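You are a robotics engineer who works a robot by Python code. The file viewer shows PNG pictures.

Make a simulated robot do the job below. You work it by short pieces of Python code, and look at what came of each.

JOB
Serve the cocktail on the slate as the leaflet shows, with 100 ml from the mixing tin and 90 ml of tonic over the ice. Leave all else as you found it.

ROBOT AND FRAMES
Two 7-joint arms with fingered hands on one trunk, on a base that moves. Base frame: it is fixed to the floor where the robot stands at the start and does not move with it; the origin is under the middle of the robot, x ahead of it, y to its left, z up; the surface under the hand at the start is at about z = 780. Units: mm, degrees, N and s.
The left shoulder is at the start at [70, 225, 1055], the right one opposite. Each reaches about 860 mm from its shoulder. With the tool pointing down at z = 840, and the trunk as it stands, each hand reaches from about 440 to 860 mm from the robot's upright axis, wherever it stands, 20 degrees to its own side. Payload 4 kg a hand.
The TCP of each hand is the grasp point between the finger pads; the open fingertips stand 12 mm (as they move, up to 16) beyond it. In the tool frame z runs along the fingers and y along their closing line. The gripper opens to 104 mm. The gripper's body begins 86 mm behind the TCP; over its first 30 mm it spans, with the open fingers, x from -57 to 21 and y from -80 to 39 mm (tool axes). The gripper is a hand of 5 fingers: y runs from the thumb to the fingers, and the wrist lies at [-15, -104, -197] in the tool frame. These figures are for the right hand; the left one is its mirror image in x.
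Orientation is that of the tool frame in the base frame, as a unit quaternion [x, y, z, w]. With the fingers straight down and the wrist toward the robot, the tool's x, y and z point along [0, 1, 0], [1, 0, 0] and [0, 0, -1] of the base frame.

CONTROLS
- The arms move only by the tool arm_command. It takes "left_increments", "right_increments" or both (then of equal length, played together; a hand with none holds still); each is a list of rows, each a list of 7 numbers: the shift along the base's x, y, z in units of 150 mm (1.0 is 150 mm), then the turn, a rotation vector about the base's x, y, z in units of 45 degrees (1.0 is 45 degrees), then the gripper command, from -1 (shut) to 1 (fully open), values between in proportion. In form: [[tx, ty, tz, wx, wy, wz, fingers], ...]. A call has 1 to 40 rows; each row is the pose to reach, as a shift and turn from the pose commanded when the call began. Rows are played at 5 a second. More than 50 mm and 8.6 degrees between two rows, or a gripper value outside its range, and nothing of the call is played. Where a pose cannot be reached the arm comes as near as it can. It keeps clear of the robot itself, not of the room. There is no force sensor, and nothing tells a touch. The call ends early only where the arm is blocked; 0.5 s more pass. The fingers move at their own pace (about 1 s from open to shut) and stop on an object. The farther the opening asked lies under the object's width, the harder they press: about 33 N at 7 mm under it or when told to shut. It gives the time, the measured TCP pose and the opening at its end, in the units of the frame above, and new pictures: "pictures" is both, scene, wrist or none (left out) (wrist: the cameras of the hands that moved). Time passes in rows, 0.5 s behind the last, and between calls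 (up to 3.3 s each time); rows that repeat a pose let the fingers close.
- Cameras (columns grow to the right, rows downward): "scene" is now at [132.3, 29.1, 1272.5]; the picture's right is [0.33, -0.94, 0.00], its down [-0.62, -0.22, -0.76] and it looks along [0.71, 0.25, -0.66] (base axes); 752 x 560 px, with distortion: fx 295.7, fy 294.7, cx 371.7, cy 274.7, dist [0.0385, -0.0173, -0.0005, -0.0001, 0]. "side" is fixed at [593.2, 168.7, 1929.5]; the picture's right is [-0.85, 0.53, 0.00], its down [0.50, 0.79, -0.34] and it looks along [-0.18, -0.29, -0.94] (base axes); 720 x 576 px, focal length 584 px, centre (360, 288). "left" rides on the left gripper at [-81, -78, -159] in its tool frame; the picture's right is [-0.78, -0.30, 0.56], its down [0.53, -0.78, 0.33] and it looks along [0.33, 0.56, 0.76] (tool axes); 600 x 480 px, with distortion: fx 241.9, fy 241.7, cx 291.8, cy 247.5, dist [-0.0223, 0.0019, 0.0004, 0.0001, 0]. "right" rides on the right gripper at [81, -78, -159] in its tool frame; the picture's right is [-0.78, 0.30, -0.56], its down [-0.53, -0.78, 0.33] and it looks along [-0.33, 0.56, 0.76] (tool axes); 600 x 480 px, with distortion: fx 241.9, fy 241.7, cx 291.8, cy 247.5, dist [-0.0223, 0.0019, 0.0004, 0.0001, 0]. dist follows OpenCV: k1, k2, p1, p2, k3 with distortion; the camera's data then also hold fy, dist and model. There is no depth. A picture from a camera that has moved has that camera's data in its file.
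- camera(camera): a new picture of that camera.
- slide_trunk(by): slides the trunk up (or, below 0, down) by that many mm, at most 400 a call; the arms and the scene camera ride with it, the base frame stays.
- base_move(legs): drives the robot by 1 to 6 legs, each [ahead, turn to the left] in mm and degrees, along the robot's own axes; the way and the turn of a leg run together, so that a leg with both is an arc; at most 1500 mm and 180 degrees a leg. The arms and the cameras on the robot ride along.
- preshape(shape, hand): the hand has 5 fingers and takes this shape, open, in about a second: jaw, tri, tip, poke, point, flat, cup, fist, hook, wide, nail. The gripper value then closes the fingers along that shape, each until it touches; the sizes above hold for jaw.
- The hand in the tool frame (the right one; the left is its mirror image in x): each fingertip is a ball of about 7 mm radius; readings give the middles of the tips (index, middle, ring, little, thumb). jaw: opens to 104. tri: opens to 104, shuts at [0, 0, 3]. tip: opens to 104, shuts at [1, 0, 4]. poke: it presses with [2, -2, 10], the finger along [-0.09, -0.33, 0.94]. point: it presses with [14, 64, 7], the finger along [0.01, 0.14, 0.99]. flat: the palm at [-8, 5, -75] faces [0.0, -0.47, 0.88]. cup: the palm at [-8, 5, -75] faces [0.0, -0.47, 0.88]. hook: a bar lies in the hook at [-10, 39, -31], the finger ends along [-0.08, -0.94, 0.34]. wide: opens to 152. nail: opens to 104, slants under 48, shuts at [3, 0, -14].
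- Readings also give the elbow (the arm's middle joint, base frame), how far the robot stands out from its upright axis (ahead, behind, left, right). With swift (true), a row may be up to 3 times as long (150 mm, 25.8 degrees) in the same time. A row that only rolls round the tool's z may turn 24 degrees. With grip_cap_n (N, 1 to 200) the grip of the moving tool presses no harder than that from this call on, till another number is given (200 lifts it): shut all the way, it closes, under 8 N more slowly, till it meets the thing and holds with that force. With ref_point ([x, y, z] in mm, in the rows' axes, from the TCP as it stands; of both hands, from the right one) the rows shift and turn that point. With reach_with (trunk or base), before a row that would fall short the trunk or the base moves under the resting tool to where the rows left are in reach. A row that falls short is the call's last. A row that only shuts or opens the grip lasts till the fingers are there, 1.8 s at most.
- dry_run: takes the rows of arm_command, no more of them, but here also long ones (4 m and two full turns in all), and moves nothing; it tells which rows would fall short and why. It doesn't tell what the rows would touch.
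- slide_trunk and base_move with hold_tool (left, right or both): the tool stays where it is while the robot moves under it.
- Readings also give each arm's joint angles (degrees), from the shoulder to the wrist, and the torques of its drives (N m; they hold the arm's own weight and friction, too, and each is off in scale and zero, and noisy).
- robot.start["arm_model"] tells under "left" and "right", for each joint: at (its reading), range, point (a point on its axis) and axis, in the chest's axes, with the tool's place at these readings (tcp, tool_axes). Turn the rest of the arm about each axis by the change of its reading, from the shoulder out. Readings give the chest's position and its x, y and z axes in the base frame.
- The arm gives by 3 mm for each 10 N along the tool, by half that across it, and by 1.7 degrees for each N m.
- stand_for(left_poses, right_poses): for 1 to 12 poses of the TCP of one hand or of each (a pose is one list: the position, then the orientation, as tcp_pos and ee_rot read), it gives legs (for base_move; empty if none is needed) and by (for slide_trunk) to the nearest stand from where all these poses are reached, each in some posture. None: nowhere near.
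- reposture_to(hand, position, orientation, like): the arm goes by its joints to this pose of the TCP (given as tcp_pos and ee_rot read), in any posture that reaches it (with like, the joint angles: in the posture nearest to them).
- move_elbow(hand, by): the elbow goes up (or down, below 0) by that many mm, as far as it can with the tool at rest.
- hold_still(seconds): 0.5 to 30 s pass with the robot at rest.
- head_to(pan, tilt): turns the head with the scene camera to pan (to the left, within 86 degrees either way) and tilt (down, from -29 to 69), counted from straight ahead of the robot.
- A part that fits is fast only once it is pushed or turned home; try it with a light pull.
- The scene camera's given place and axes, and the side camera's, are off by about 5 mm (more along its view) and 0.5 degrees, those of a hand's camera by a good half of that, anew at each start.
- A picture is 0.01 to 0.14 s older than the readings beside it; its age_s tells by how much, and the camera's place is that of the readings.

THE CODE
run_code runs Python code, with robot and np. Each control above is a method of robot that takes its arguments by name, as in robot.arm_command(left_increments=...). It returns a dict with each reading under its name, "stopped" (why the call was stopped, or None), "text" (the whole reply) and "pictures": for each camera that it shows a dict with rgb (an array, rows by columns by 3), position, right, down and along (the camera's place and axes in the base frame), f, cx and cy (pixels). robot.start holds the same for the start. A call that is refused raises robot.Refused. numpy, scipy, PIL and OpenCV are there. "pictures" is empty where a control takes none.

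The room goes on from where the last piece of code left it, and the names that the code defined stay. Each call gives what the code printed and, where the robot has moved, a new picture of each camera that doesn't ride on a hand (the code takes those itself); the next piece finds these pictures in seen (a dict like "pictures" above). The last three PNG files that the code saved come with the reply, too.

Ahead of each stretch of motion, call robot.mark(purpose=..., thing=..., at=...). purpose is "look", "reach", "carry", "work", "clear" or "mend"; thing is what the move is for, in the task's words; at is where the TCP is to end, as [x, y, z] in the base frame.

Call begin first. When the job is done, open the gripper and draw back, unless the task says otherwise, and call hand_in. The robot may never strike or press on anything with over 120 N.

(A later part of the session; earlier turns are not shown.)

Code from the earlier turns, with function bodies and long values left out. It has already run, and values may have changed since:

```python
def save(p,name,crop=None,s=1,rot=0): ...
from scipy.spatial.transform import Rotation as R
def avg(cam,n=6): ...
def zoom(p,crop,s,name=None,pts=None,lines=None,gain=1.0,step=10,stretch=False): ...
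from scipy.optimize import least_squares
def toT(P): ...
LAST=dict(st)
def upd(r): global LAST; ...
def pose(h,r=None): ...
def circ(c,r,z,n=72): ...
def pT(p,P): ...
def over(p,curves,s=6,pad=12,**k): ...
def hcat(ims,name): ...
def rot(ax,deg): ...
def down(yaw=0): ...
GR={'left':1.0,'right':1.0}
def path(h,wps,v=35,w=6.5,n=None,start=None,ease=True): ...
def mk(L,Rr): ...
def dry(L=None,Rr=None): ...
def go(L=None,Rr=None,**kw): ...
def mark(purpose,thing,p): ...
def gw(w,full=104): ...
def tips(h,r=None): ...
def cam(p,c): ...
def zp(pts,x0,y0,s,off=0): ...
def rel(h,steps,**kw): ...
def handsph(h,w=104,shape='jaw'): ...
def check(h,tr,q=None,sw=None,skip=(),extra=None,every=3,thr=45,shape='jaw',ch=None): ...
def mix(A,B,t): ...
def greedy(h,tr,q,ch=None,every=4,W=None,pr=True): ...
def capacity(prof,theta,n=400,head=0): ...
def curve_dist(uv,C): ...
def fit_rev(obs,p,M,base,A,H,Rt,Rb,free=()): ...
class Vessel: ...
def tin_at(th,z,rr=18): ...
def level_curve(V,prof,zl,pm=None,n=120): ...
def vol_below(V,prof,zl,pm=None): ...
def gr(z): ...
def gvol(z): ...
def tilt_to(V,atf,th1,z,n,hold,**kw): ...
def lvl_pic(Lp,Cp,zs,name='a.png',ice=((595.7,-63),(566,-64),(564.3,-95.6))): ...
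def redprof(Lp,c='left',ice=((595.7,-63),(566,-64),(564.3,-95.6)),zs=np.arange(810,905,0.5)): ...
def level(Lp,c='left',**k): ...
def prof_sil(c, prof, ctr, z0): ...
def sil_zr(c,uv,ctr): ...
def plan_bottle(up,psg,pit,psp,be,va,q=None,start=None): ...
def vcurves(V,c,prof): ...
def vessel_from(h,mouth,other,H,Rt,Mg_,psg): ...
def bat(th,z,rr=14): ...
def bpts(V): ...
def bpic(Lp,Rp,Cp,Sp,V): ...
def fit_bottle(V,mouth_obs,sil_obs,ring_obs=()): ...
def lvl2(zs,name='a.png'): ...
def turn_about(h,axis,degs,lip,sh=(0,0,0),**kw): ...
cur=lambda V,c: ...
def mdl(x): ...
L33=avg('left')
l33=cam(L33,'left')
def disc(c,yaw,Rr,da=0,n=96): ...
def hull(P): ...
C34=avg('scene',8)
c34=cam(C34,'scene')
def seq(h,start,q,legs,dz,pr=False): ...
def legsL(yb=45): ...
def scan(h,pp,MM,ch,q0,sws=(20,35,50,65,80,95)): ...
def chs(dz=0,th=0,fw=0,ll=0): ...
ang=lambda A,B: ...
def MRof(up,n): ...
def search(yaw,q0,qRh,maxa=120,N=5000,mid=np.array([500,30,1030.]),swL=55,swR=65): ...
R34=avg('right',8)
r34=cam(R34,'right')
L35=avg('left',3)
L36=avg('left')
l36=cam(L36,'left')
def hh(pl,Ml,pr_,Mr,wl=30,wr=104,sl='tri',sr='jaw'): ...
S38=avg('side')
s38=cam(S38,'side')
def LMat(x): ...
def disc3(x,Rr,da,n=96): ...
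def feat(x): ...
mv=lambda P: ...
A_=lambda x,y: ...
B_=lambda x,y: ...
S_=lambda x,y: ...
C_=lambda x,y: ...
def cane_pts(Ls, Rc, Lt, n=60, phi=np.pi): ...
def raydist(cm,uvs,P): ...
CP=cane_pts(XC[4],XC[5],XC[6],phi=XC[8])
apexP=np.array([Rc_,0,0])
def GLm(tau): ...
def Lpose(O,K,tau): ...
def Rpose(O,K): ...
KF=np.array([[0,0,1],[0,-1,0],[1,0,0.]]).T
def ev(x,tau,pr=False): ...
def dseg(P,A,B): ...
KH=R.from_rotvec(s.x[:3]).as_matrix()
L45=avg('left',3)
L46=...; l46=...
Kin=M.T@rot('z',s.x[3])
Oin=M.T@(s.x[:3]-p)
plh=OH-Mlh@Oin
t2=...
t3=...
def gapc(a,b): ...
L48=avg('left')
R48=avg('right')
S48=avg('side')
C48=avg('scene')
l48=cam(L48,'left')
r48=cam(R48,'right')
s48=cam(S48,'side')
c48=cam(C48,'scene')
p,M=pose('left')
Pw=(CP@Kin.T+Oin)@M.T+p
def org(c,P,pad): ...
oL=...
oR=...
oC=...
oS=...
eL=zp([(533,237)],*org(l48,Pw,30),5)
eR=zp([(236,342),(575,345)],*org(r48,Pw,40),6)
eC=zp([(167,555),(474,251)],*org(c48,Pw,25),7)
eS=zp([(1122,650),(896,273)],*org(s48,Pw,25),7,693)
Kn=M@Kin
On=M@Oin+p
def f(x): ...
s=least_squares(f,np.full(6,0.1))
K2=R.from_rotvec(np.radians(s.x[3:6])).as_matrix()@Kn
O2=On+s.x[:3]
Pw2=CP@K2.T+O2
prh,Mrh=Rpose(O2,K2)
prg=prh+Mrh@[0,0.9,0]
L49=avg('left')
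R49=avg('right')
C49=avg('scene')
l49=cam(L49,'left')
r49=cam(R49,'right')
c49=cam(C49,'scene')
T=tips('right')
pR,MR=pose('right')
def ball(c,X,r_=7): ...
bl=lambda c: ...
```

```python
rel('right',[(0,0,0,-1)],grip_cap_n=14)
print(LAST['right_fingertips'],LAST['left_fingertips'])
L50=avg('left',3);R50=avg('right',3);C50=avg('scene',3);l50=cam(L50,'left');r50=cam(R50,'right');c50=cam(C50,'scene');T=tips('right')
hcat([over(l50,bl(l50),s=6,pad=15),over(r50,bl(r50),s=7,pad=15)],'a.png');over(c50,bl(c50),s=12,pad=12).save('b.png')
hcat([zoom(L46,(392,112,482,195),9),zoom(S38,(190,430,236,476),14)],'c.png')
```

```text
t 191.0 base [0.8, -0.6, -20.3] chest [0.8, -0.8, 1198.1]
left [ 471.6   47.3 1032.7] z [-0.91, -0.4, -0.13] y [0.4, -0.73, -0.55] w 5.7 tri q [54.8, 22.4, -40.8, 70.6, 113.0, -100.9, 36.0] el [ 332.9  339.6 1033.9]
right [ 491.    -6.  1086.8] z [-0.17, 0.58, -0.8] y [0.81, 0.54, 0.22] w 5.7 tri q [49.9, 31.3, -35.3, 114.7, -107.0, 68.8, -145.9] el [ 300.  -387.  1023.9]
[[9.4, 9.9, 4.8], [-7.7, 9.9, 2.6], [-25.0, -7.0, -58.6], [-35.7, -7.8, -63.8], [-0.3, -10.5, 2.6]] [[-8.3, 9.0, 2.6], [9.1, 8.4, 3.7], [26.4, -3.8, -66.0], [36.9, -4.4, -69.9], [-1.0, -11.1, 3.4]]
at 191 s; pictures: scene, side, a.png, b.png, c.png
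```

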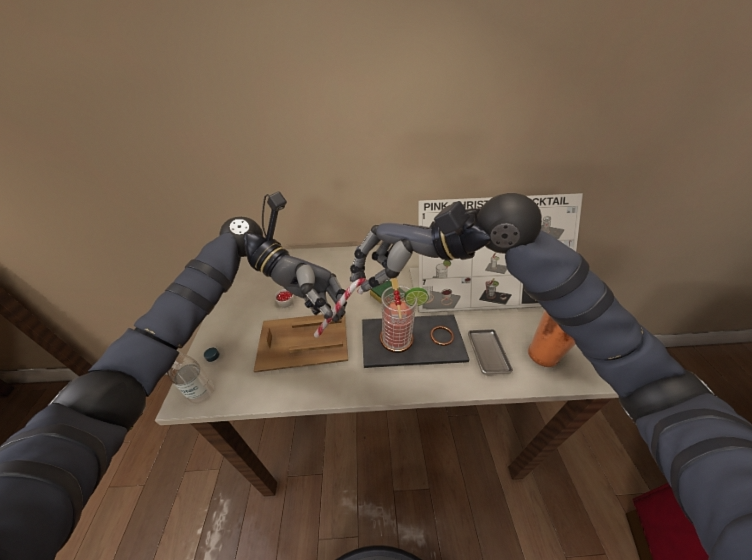

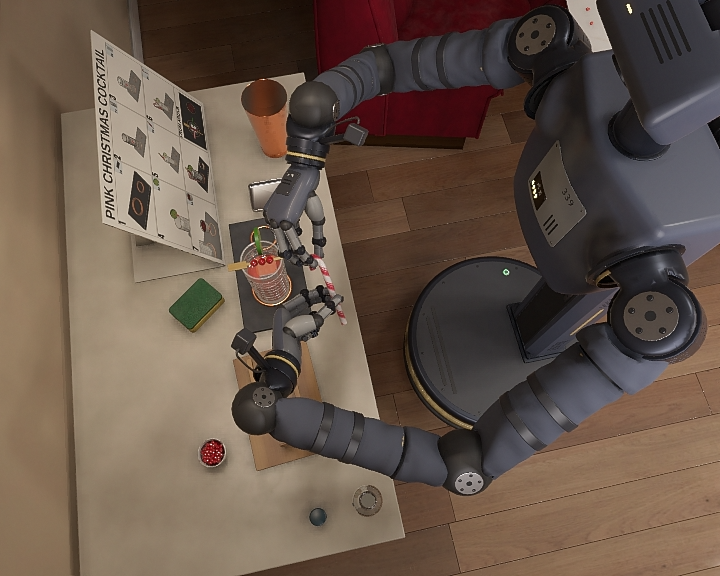

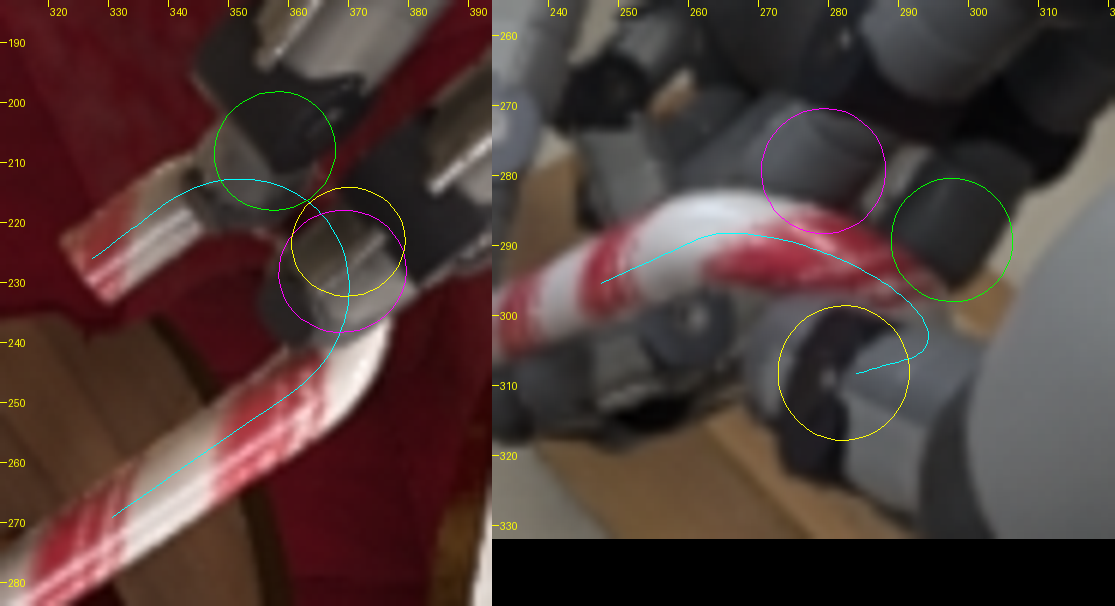

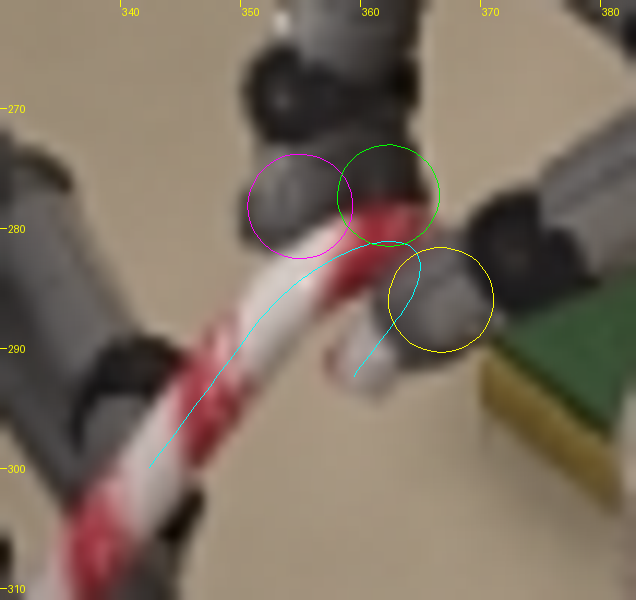

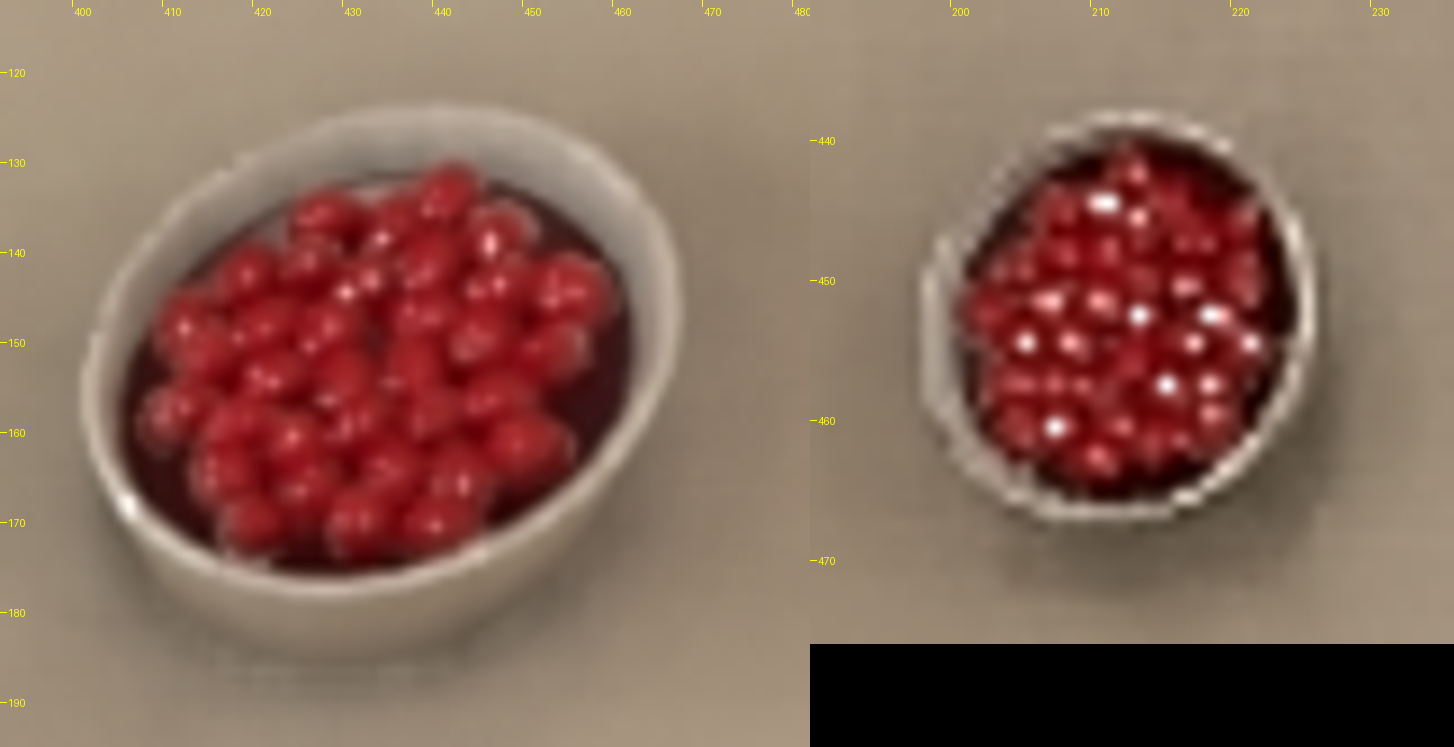

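```python
hcat([zoom(L36,(278,170,335,228),11,stretch=True),zoom(L35,(345,212,392,256),13,stretch=True)],'a.png')
hcat([zoom(C34,(254,240,290,274),18,stretch=True),zoom(L33,(350,212,385,252),15,stretch=True)],'b.png')
hcat([zoom(R34,(215,212,272,266),12,stretch=True),zoom(L45,(342,210,395,258),12,stretch=True)],'c.png')
```

```text
at 191 s; pictures: a.png, b.png, c.png
```

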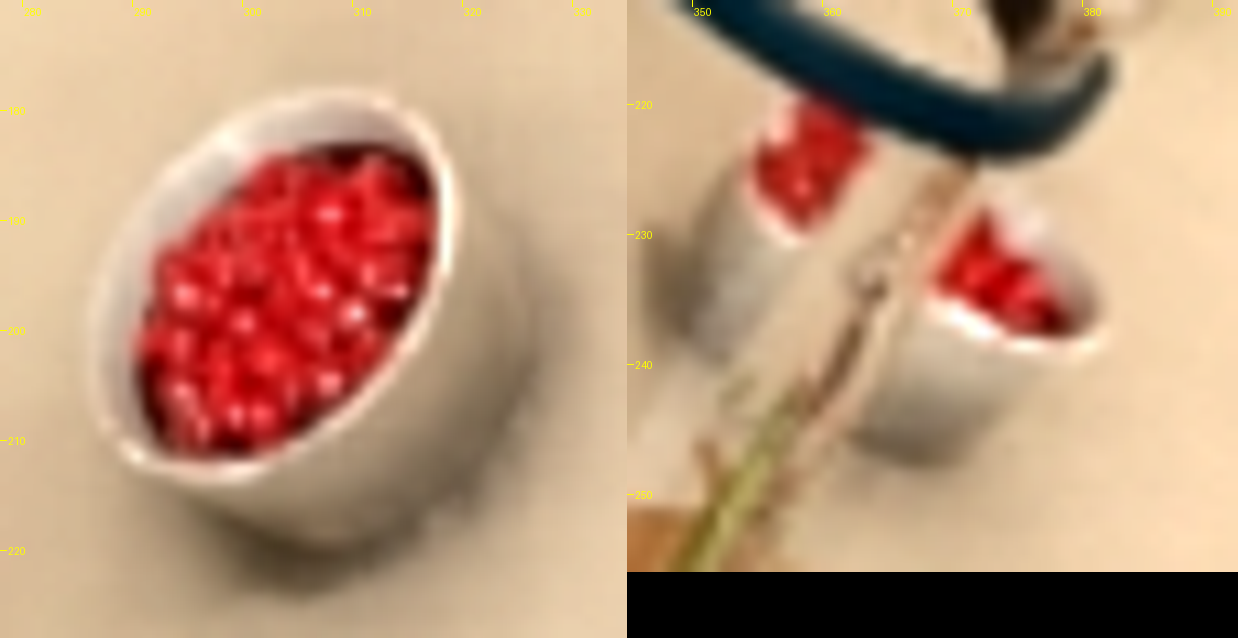

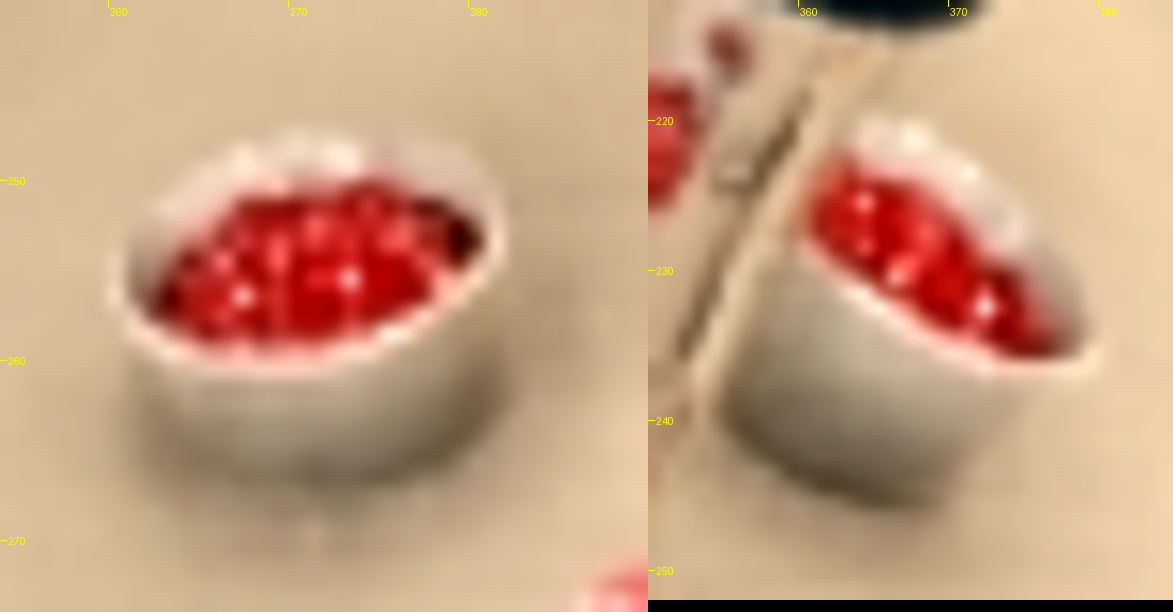

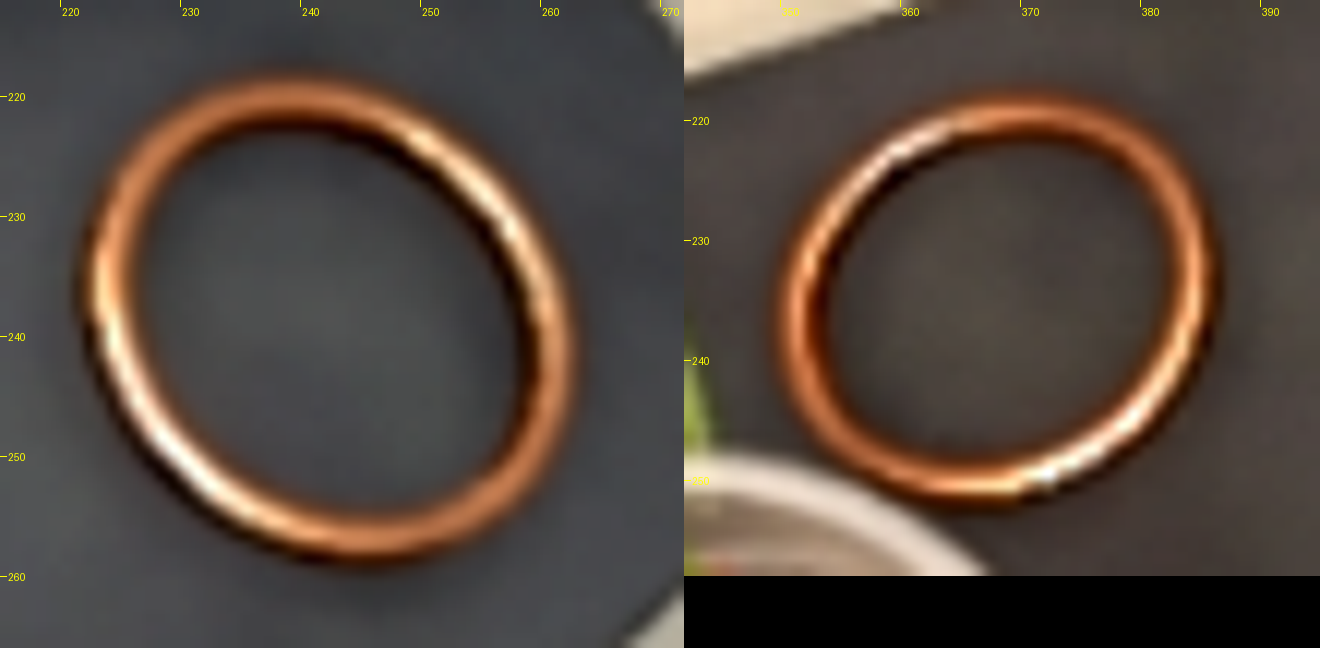

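```python
l45=cam(L45,'left')
b46=zp([(88,390),(110,290),(190,195),(310,130),(440,108),(560,135),(650,220),(678,310),(650,410),(570,500),(450,565),(330,591),(200,570),(125,505)],392,112,9)
b36=zp([(98,380),(110,285),(170,190),(260,120),(350,95),(420,125),(450,210),(430,300),(370,385),(290,450),(210,472),(135,455)],278,170,11)
bS=zp([(930,340),(960,230),(1030,150),(1130,120),(1230,150),(1295,230),(1307,310),(1280,410),(1190,498),(1100,513),(1010,490),(945,420)],190,430,14,810)
bC=zp([(118,285),(165,205),(250,158),(350,142),(450,168),(495,235),(460,290),(380,340),(280,365),(180,352)],254,240,18)
def fc(obs,x0):
    f=lambda x:np.concatenate([curve_dist(np.array(pts),pT(cm,circ(x[:2],x[3],x[2],200))) for cm,pts in obs])
    s=least_squares(f,x0);return s.x,np.sqrt(np.mean(s.fun**2)).round(2)
BW,e=fc([(l46,b46),(l36,b36),(s38,bS),(c34,bC)],[741,223,808,25]);print('bowl rim',BW,e)
print(fc([(l46,b46),(l36,b36)],[741,223,808,25]))
rR=zp([(103,290),(130,195),(200,122),(300,100),(420,140),(510,230),(550,350),(530,450),(465,515),(370,540),(260,515),(170,450),(120,365)],215,212,12)
rL=zp([(802,320),(830,215),(915,137),(1030,113),(1130,145),(1185,215),(1194,290),(1160,385),(1080,455),(990,485),(890,470),(825,410)],342,210,12,684)
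RG,e=fc([(r34,rR),(l45,rL)],[585,-195,797,26]);print('ring',RG,e)
hcat([over(c,[circ(BW[:2],BW[3]+0.8,BW[2]),circ(BW[:2],20,779),circ(BW[:2],22,779)],s=sc,pad=6,stretch=True) for c,sc in((l36,10),(l33,12),(l46,7))],'a.png')
hcat([over(c,[circ(RG[:2],RG[3],RG[2])],s=sc,pad=6,stretch=True) for c,sc in((r34,10),(l45,10),(s38,14),(c34,14))],'b.png')
```

```text
bowl rim [742.1 222.4 807.7  25.3] 0.56
(array([742. , 222.2, 807.9,  25.4]), np.float64(0.71))
ring [ 586.6 -196.   794.7   26.2] 0.57
at 191 s; pictures: a.png, b.png
```

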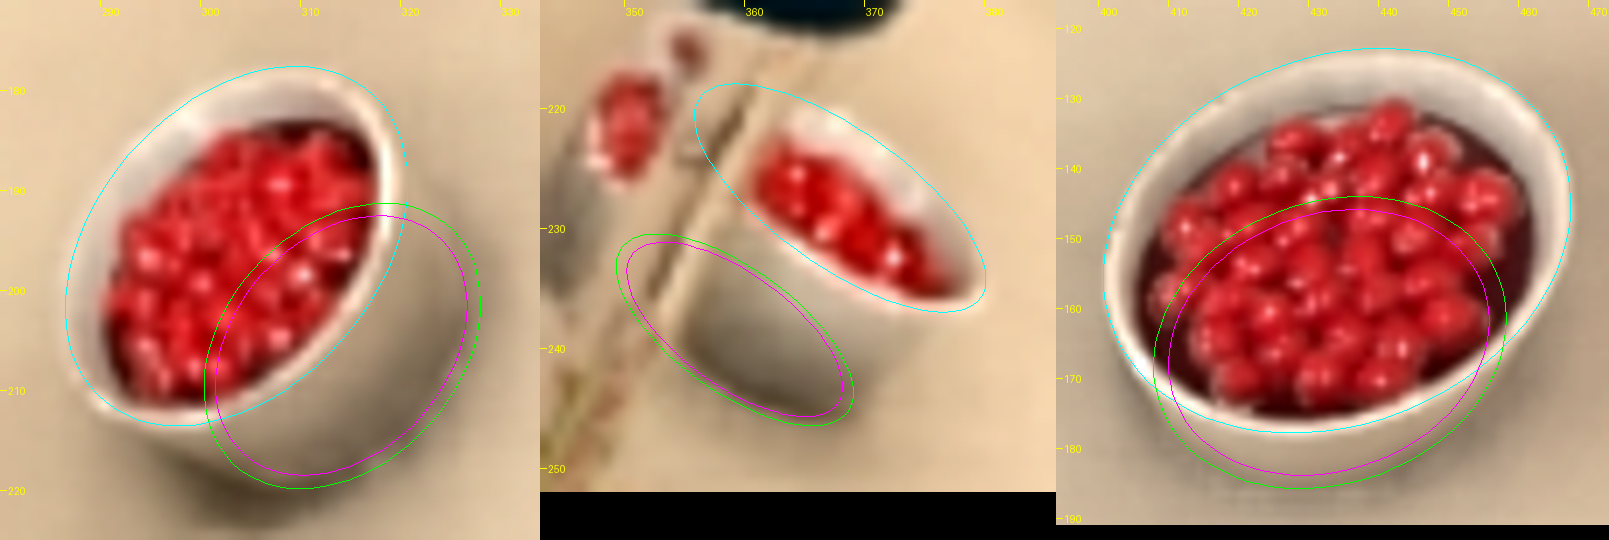

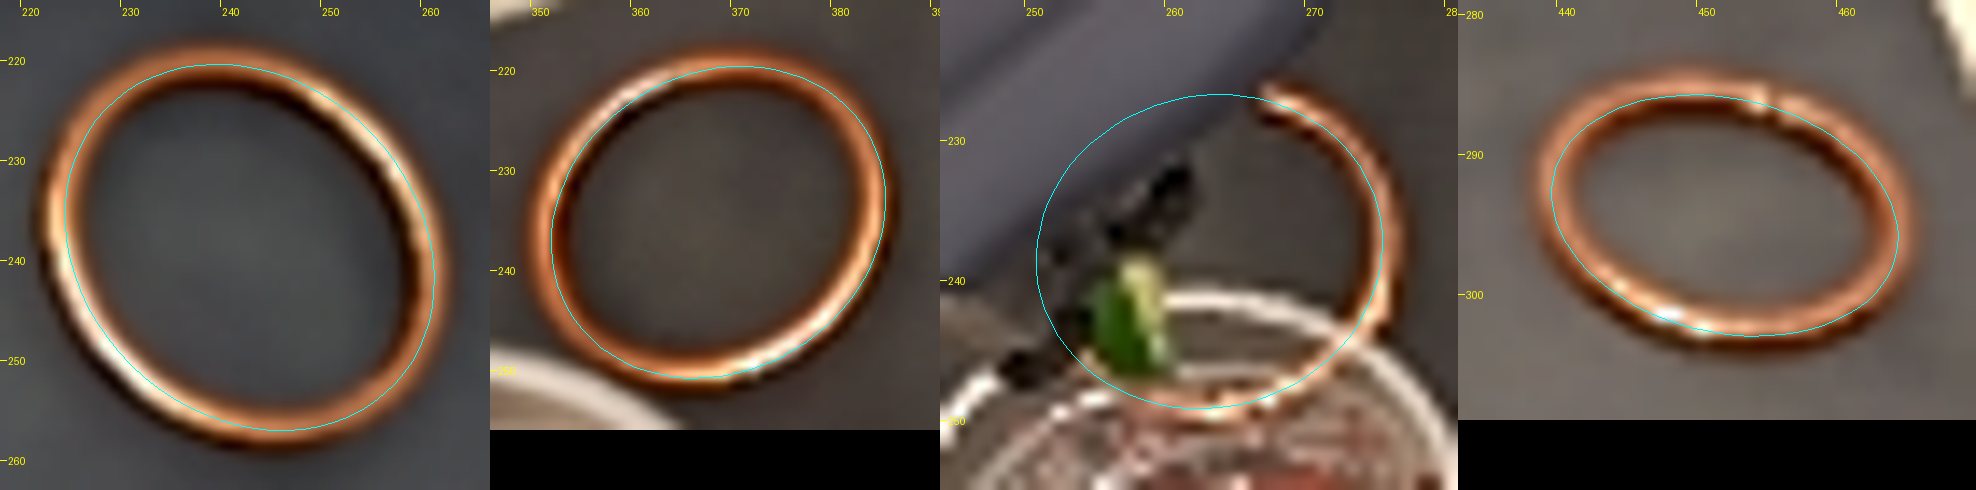

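```python
p,M=pose('left');pR,MR=pose('right')
KinR=MR.T@K2;OinR=MR.T@(O2-pR)
def Rfor(O,K): Mx=K@KinR.T;return O-Mx@OinR,Mx
KF5=rot('a',-3)@KF   # stem's foot leans a little toward the glass
print((KF5@[-115,0,0]).round(1))
Oh=np.array([584.8,-42.5,966.]);ph,Mh=Rfor(Oh,KF5)
MB=down(0);pb=np.array([BW[0]+0.5,BW[1],804.]);gb=gw(76)
tL=[(p,M,gw(36)),(p-M[:,2]*6,M,gw(44))]
GR['left']=gw(44)
tL+=path('left',[(p-M[:,2]*45,M,gw(50)),([610,150,990],mix(M,MB,0.45),gb),(pb+[0,0,100],MB,gb),(pb+[0,0,45],MB,gb)],v=35,w=7.5,start=(p-M[:,2]*6,M));GR['left']=-1
tR=[(pR,MR,-1)]*4+path('right',[([535,-5,1065],mix(MR,Mh,0.55),-1),(ph+[-5,18,25],Mh,-1),(ph,Mh,-1)],n=len(tL)-6)
print(len(tL),len(tR))
greedy('left',tL,LAST['left_joint angles']);check('left',tL,every=0,shape='tri')
caneR=(CP[::3]@KinR.T+OinR,np.full(len(CP[::3]),5.))
greedy('right',tR,LAST['right_joint angles']);check('right',tR,every=0,shape='tri',extra=caneR)
def gapc(a,b):
    B,rb=handsph('left',(a[2]+1)*52,'tri');B=B@a[1].T+a[0];A=caneR[0]@b[1].T+b[0]
    return int((np.linalg.norm(A[:,None]-B[None],axis=2)-5-rb[None]).min())
print([(int(hh(a[0],a[1],b[0],b[1],(a[2]+1)*52,10,'tri','tri')),gapc(a,b)) for a,b in zip(tL,tR)])
dry(L=tL,Rr=tR)
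```

```text
[   0.    -6.  -114.8]
19 17
0 [  55.   23.  -41.   71.  113. -101.   36.] sw 45 mg 14 el [ 332.  339. 1031.]
4 [  64.   20.  -42.   55.  109. -106.   27.] sw 46 mg 9 el [ 359.  325. 1072.]
8 [ 69.  27. -48.  57.  91. -95.  20.] sw 54 mg 20 el [ 357.  358. 1103.]
12 [ 72.  27. -55.  54.  70. -77.  17.] sw 60 mg 38 el [ 361.  359. 1116.]
16 [ 66.  27. -64.  57.  46. -57.  31.] sw 67 mg 50 el [ 351.  356. 1083.]
18 [ 64.  25. -65.  54.  45. -54.  31.] sw 68 mg 48 el [ 350.  350. 1072.]
worst {'bottle': (50, 18), 'table': (58, 18), 'board': (53, 18)}
0 [  50.   31.  -35.  115. -107.   69. -146.] sw 46 mg 26 el [ 302. -387. 1025.]
4 [  51.   31.  -36.  115. -108.   70. -145.] sw 46 mg 27 el [ 304. -387. 1028.]
8 [  61.   27.  -45.  113. -125.   83. -129.] sw 51 mg 31 el [ 341. -361. 1064.]
12 [  68.   19.  -57.  104. -139.   97. -121.] sw 58 mg 18 el [ 370. -317. 1091.]
16 [  67.   19.  -64.   99. -146.   97. -119.] sw 62 mg 18 el [ 366. -318. 1081.]
worst {'glass': (5, 16), 'slate': (44, 16), 'lime': (31, 16), 'pick': (9, 16)}
[(50, 10), (50, 14), (50, 16), (51, 30), (69, 53), (93, 70), (117, 85), (134, 99), (150, 115), (163, 131), (158, 151), (155, 175), (152, 192), (149, 191), (145, 188), (140, 177), (141, 165)]
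every row is in reach
left fingertips at the last pose, as now bent (base frame): [[780.0, -60.0, 846.0], [785.0, -44.0, 845.0], [780.0, -23.0, 915.0], [782.0, -13.0, 919.0], [764.0, -46.0, 846.0]]
right fingertips at the last pose, as now bent (base frame): [[545.0, -237.0, 979.0], [539.0, -253.0, 981.0], [518.0, -260.0, 1043.0], [513.0, -270.0, 1049.0], [523.0, -238.0, 981.0]]
at 191 s; pictures: scene, side
```

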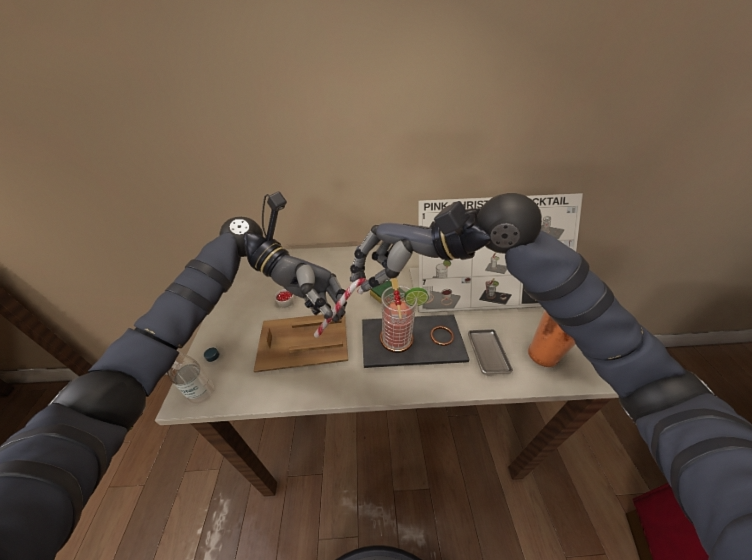

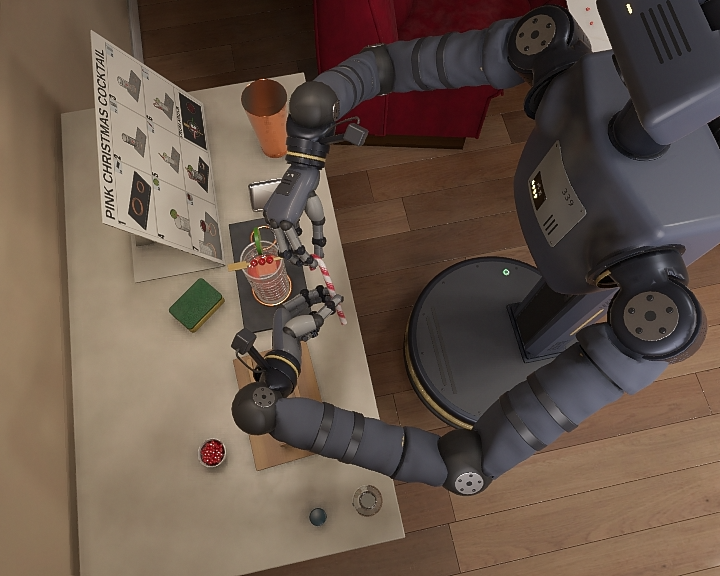

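```python
mark('clear','candy cane',p-M[:,2]*40)
go(L=[(p,M,gw(36)),(p-M[:,2]*6,M,gw(44)),(p-M[:,2]*22,M,gw(50)),(p-M[:,2]*40,M,gw(56))])
L51=avg('left');R51=avg('right');S51=avg('side');C51=avg('scene');l51=cam(L51,'left');r51=cam(R51,'right');s51=cam(S51,'side');c51=cam(C51,'scene')
pR,MR=pose('right');Pw=(CP@KinR.T+OinR)@MR.T+pR;print(LAST['right_fingertips'])
over(l51,[Pw],s=6,pad=20).save('a.png');over(r51,[Pw],s=8,pad=20).save('b.png');hcat([over(c51,[Pw],s=8,pad=15),over(s51,[Pw],s=8,pad=15)],'c.png')
```

```text
left err [0.2 2.  0.3] [0. 0. 0.]
t 193.3 base [0.8, -0.6, -20.3] chest [0.9, -0.8, 1198.1]
left [ 508.1   65.4 1038.1] z [-0.91, -0.4, -0.13] y [0.4, -0.73, -0.55] w 54.3 tri q [60.3, 19.6, -41.0, 57.8, 112.1, -105.6, 30.1] el [ 352.3  323.9 1053.7]
right [ 491.1   -6.1 1086.9] z [-0.17, 0.58, -0.8] y [0.81, 0.54, 0.22] w 5.3 tri q [49.9, 31.3, -35.3, 114.7, -107.0, 68.8, -145.9] el [ 301.3 -388.4 1026. ]
[[9.6, 9.6, 3.5], [-9.5, 10.3, 4.3], [-24.1, -4.0, -66.0], [-36.8, -4.7, -70.7], [-0.3, -10.5, 2.6]]
at 193 s; pictures: scene, side, a.png, b.png, c.png
```

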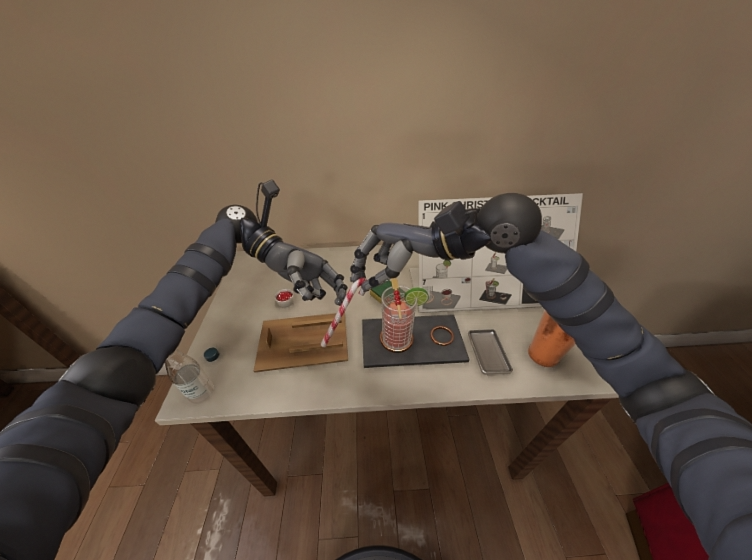

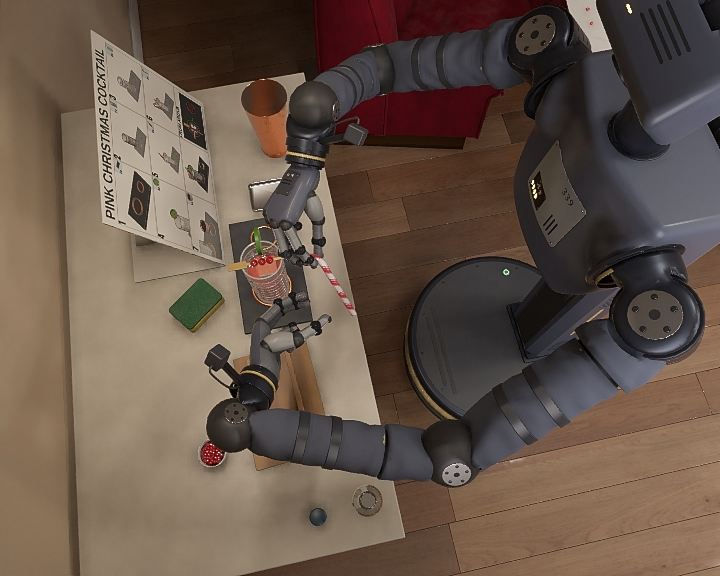

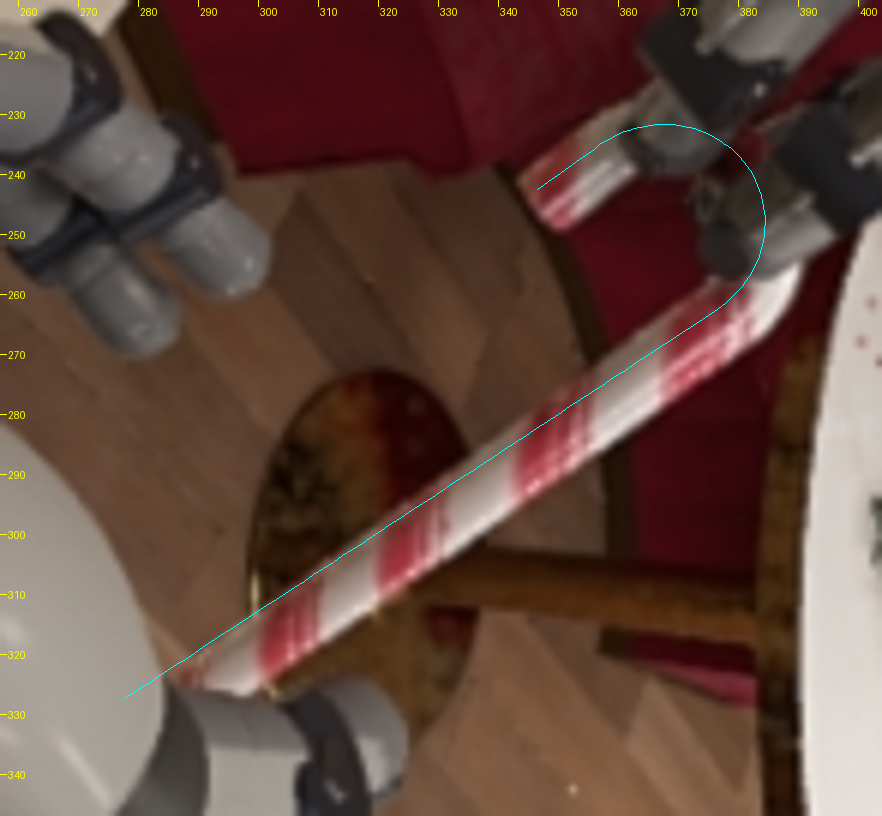

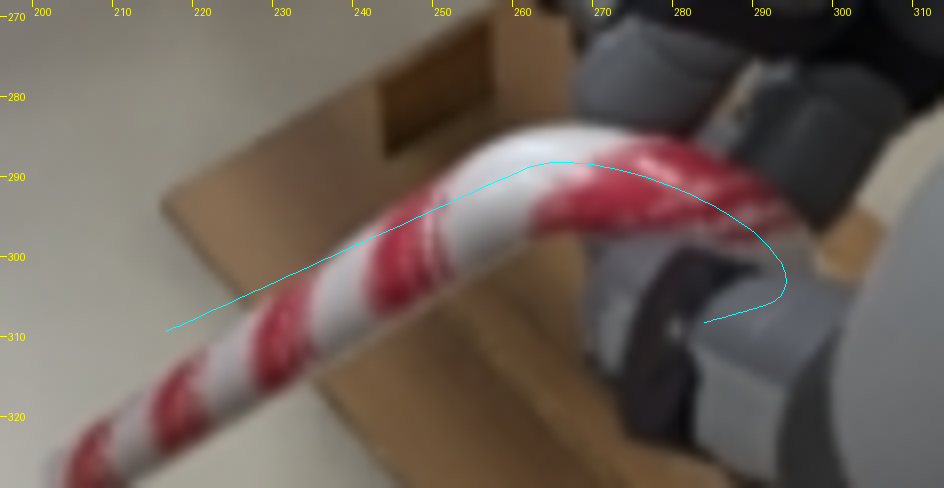

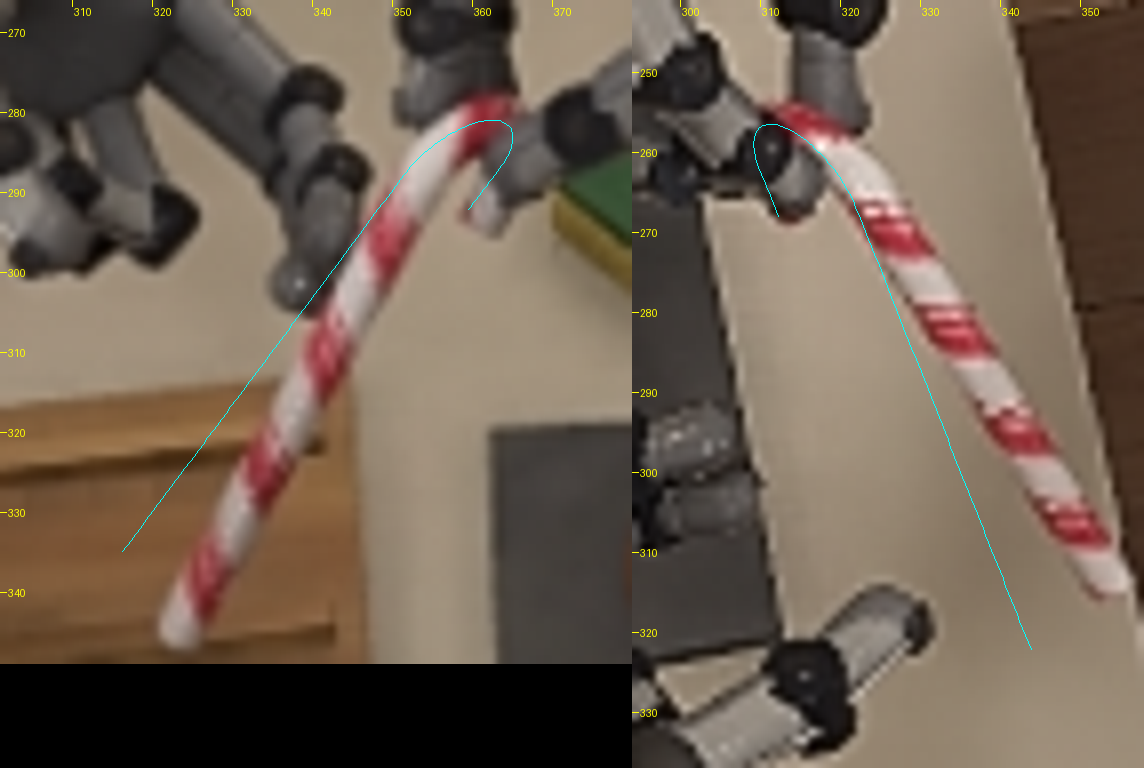

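```python
oL=zp([(250,620),(400,520),(560,388),(700,285),(255,688),(400,595),(590,455),(760,340),(560,142),(610,108),(590,215)],*org(l51,Pw,20),6)
oR=zp([(100,420),(200,350),(310,275),(430,190),(490,143),(550,125),(620,132),(700,160),(770,195),(130,480),(260,400),(400,315),(500,252)],*org(r51,Pw,20),8)
oC=zp([(185,560),(250,440),(310,330),(370,215),(420,130),(480,93),(222,590),(290,470),(350,365),(410,255),(450,180)],*org(c51,Pw,15),8)
oS=zp([(850,200),(920,315),(990,425),(1060,535),(890,190),(965,300),(1035,415),(1105,520),(850,135),(800,105)],*org(s51,Pw,15),8,632)
eL=zp([(538,203)],*org(l51,Pw,20),6);eC=zp([(178,632),(484,218)],*org(c51,Pw,15),8);eS=zp([(1112,587)],*org(s51,Pw,15),8,632)
Kn=MR@KinR;On=MR@OinR+pR
def f(x):
    P=CP@(R.from_rotvec(np.radians(x[3:6])).as_matrix()@Kn).T+On+x[:3]
    return np.r_[raydist(l51,oL,P)-5,1.3*(raydist(r51,oR,P)-5),0.6*(raydist(c51,oC,P)-5),0.5*(raydist(s51,oS,P)-5),0.7*(pT(l51,P[[-1]])-eL).ravel(),0.6*(pT(c51,P[[0,-1]])-eC).ravel(),0.6*(pT(s51,P[[0]])-eS).ravel()]
s=least_squares(f,np.r_[-1,-1,0,-8*KH[:,1]*0+0.1],loss='soft_l1');print(s.x,np.sqrt(np.mean(s.fun**2)))
K3=R.from_rotvec(np.radians(s.x[3:6])).as_matrix()@Kn;O3=On+s.x[:3];Pw3=CP@K3.T+O3
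print('rot in tool',MR.T@s.x[3:6],'apex in tool',MR.T@(O3+K3@apexP-pR))
R52=avg('right');r52=cam(R52,'right')
hcat([over(l51,[Pw3],s=4,pad=10),over(r51,[Pw3],s=5,pad=15),over(c51,[Pw3],s=7,pad=8)],'a.png');hcat([over(r52,[Pw3],s=7,pad=15),over(s51,[Pw3],s=7,pad=8)],'b.png')
```

```text
[-3.1 -0.8 -0.8 -4.4  5.2  7.3] 0.5405316039932726
rot in tool [ 9.8  0.9 -2.1] apex in tool [0.7 0.5 3.7]
at 193 s; pictures: a.png, b.png
```

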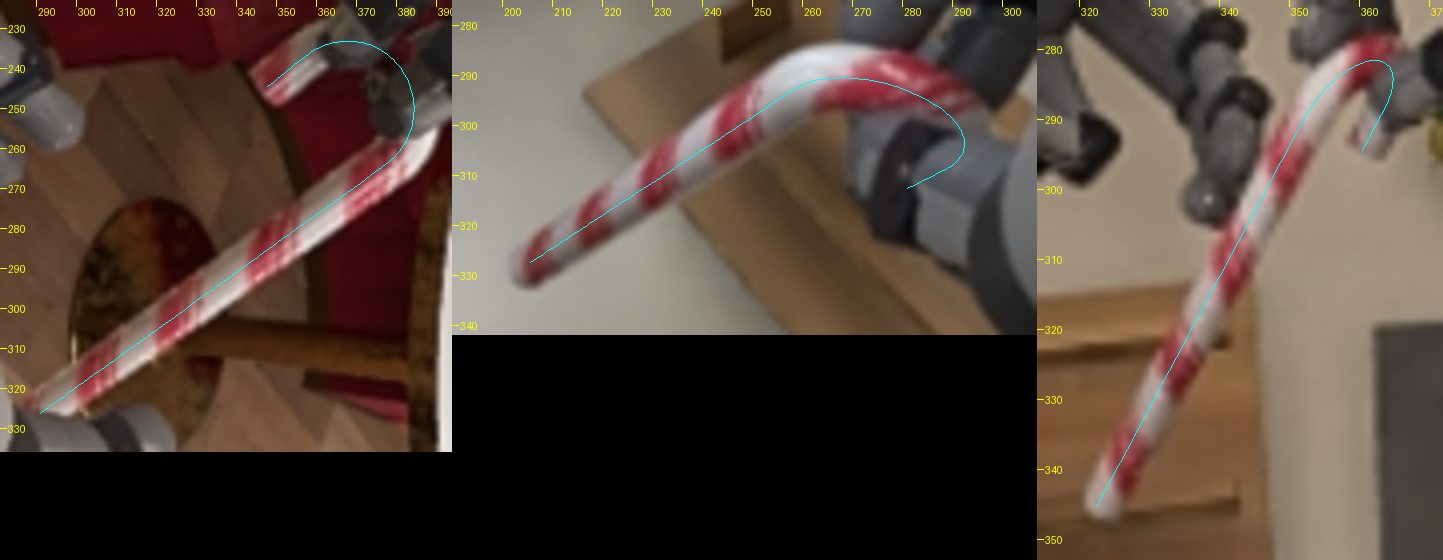

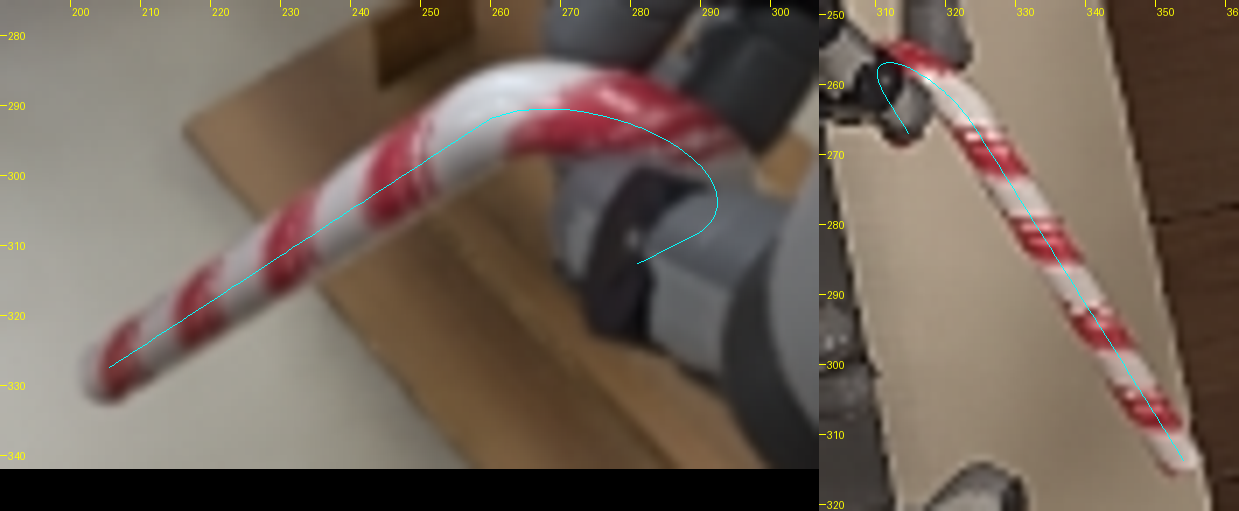

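```python
p,M=pose('left');pR,MR=pose('right')
KinR=MR.T@K3;OinR=MR.T@(O3-pR);caneR=(CP[::3]@KinR.T+OinR,np.full(len(CP[::3]),5.))
KF2=rot('a',-1.5)@KF;Oh=np.array([584.8,-41.0,966.]);ph,Mh=Rfor(Oh,KF2)
tL=path('left',[([610,160,990],mix(M,MB,0.45),gb),(pb+[0,0,100],MB,gb),(pb+[0,0,45],MB,gb)],v=35,w=7.5)
tR=path('right',[([535,-2,1062],mix(MR,Mh,0.6),-1),(ph+[-5,20,25],Mh,-1),(ph,Mh,-1)],n=len(tL))
print(len(tL));greedy('left',tL,LAST['left_joint angles']);check('left',tL,every=0,shape='tri')
greedy('right',tR,LAST['right_joint angles']);check('right',tR,every=0,shape='tri',extra=caneR)
g_=[(int(hh(a[0],a[1],b[0],b[1],(a[2]+1)*52,10,'tri','tri')),gapc(a,b)) for a,b in zip(tL,tR)];print(g_)
t=robot.dry_run(**mk(tL,tR))['text'];print(t[:200])
if 'every row is in reach' in t and min(min(x) for x in g_)>20:
    mark('carry','candy cane',ph+[0,0,-30])
    go(L=tL,Rr=tR)
    L53=avg('left');R53=avg('right');S53=avg('side');C53=avg('scene');l53=cam(L53,'left');r53=cam(R53,'right');s53=cam(S53,'side');c53=cam(C53,'scene')
    pR,MR=pose('right');Pw=(CP@KinR.T+OinR)@MR.T+pR;print(LAST['right_fingertips'])
    rim=circ([584.8,-81],37.4,942)
    over(r53,[Pw,rim],s=7,pad=15).save('a.png');over(c53,[Pw,rim],s=11,pad=12).save('b.png');save(L53,'c.png')
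```

```text
16
0 [  61.   20.  -41.   58.  111. -106.   30.] sw 45 mg 9 el [ 352.  326. 1058.]
4 [ 68.  26. -46.  56.  95. -99.  20.] sw 52 mg 16 el [ 356.  358. 1096.]
8 [ 71.  28. -53.  55.  75. -82.  16.] sw 58 mg 33 el [ 358.  364. 1113.]
12 [ 68.  27. -62.  58.  49. -61.  29.] sw 66 mg 50 el [ 354.  359. 1095.]
15 [ 64.  25. -64.  55.  45. -54.  31.] sw 67 mg 48 el [ 349.  349. 1071.]
worst {'bottle': (50, 15), 'table': (58, 15), 'board': (53, 15)}
0 [  50.   31.  -36.  115. -108.   69. -145.] sw 46 mg 27 el [ 303. -387. 1027.]
4 [  57.   28.  -43.  117. -125.   79. -130.] sw 50 mg 27 el [ 328. -370. 1049.]
8 [  63.   22.  -53.  115. -141.   91. -120.] sw 55 mg 23 el [ 354. -337. 1069.]
12 [  66.   17.  -63.  106. -155.   99. -115.] sw 60 mg 9 el [ 367. -307. 1075.]
15 [  63.   21.  -65.  106. -158.   96. -114.] sw 61 mg 6 el [ 356. -325. 1062.]
worst {'glass': (9, 15), 'slate': (44, 15), 'lime': (32, 15), 'pick': (10, 15)}
[(60, 46), (74, 61), (100, 80), (125, 100), (144, 116), (160, 131), (174, 145), (172, 162), (168, 181), (163, 190), (156, 182), (146, 169), (133, 151), (136, 149), (145, 154), (148, 156)]
every row is in reach
left fingertips at the last pose, as now bent (base frame): [[803.0, -72.0, 845.0], [809.0, -55.0, 845.0], [776.0, -25.0, 905.0], [777.0, -14.0, 911.0], [740.0, -39.0, 846.0]]
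ri
left err [ 0.8  0.3 -0.3] [-0.1  0.1  0.2]
right err [-0.3 -0.6 -0.9] [ 0.1 -0.3  0.1]
t 196.9 base [0.8, -0.6, -20.3] chest [0.2, -0.9, 1198.1]
left [743.3 222.7 848.7] z [-0.0, -0.0, -1.0] y [1.0, 0.0, -0.0] w 74.7 tri q [64.3, 24.9, -65.0, 53.7, 45.4, -53.6, 31.1] el [ 351.2  348.8 1075.1]
right [583.4 -41.7 983.9] z [0.17, -0.04, -0.98] y [0.98, -0.03, 0.17] w 4.6 tri q [73.1, 24.2, -77.1, 105.8, -149.9, 91.0, -104.6] el [ 368.4 -343.2 1113.9]
[[8.6, 8.7, 4.1], [-9.3, 8.2, 3.9], [-24.1, -4.0, -66.0], [-36.8, -4.7, -70.7], [-0.3, -10.5, 2.6]]
at 197 s; pictures: scene, side, a.png, b.png, c.png
```

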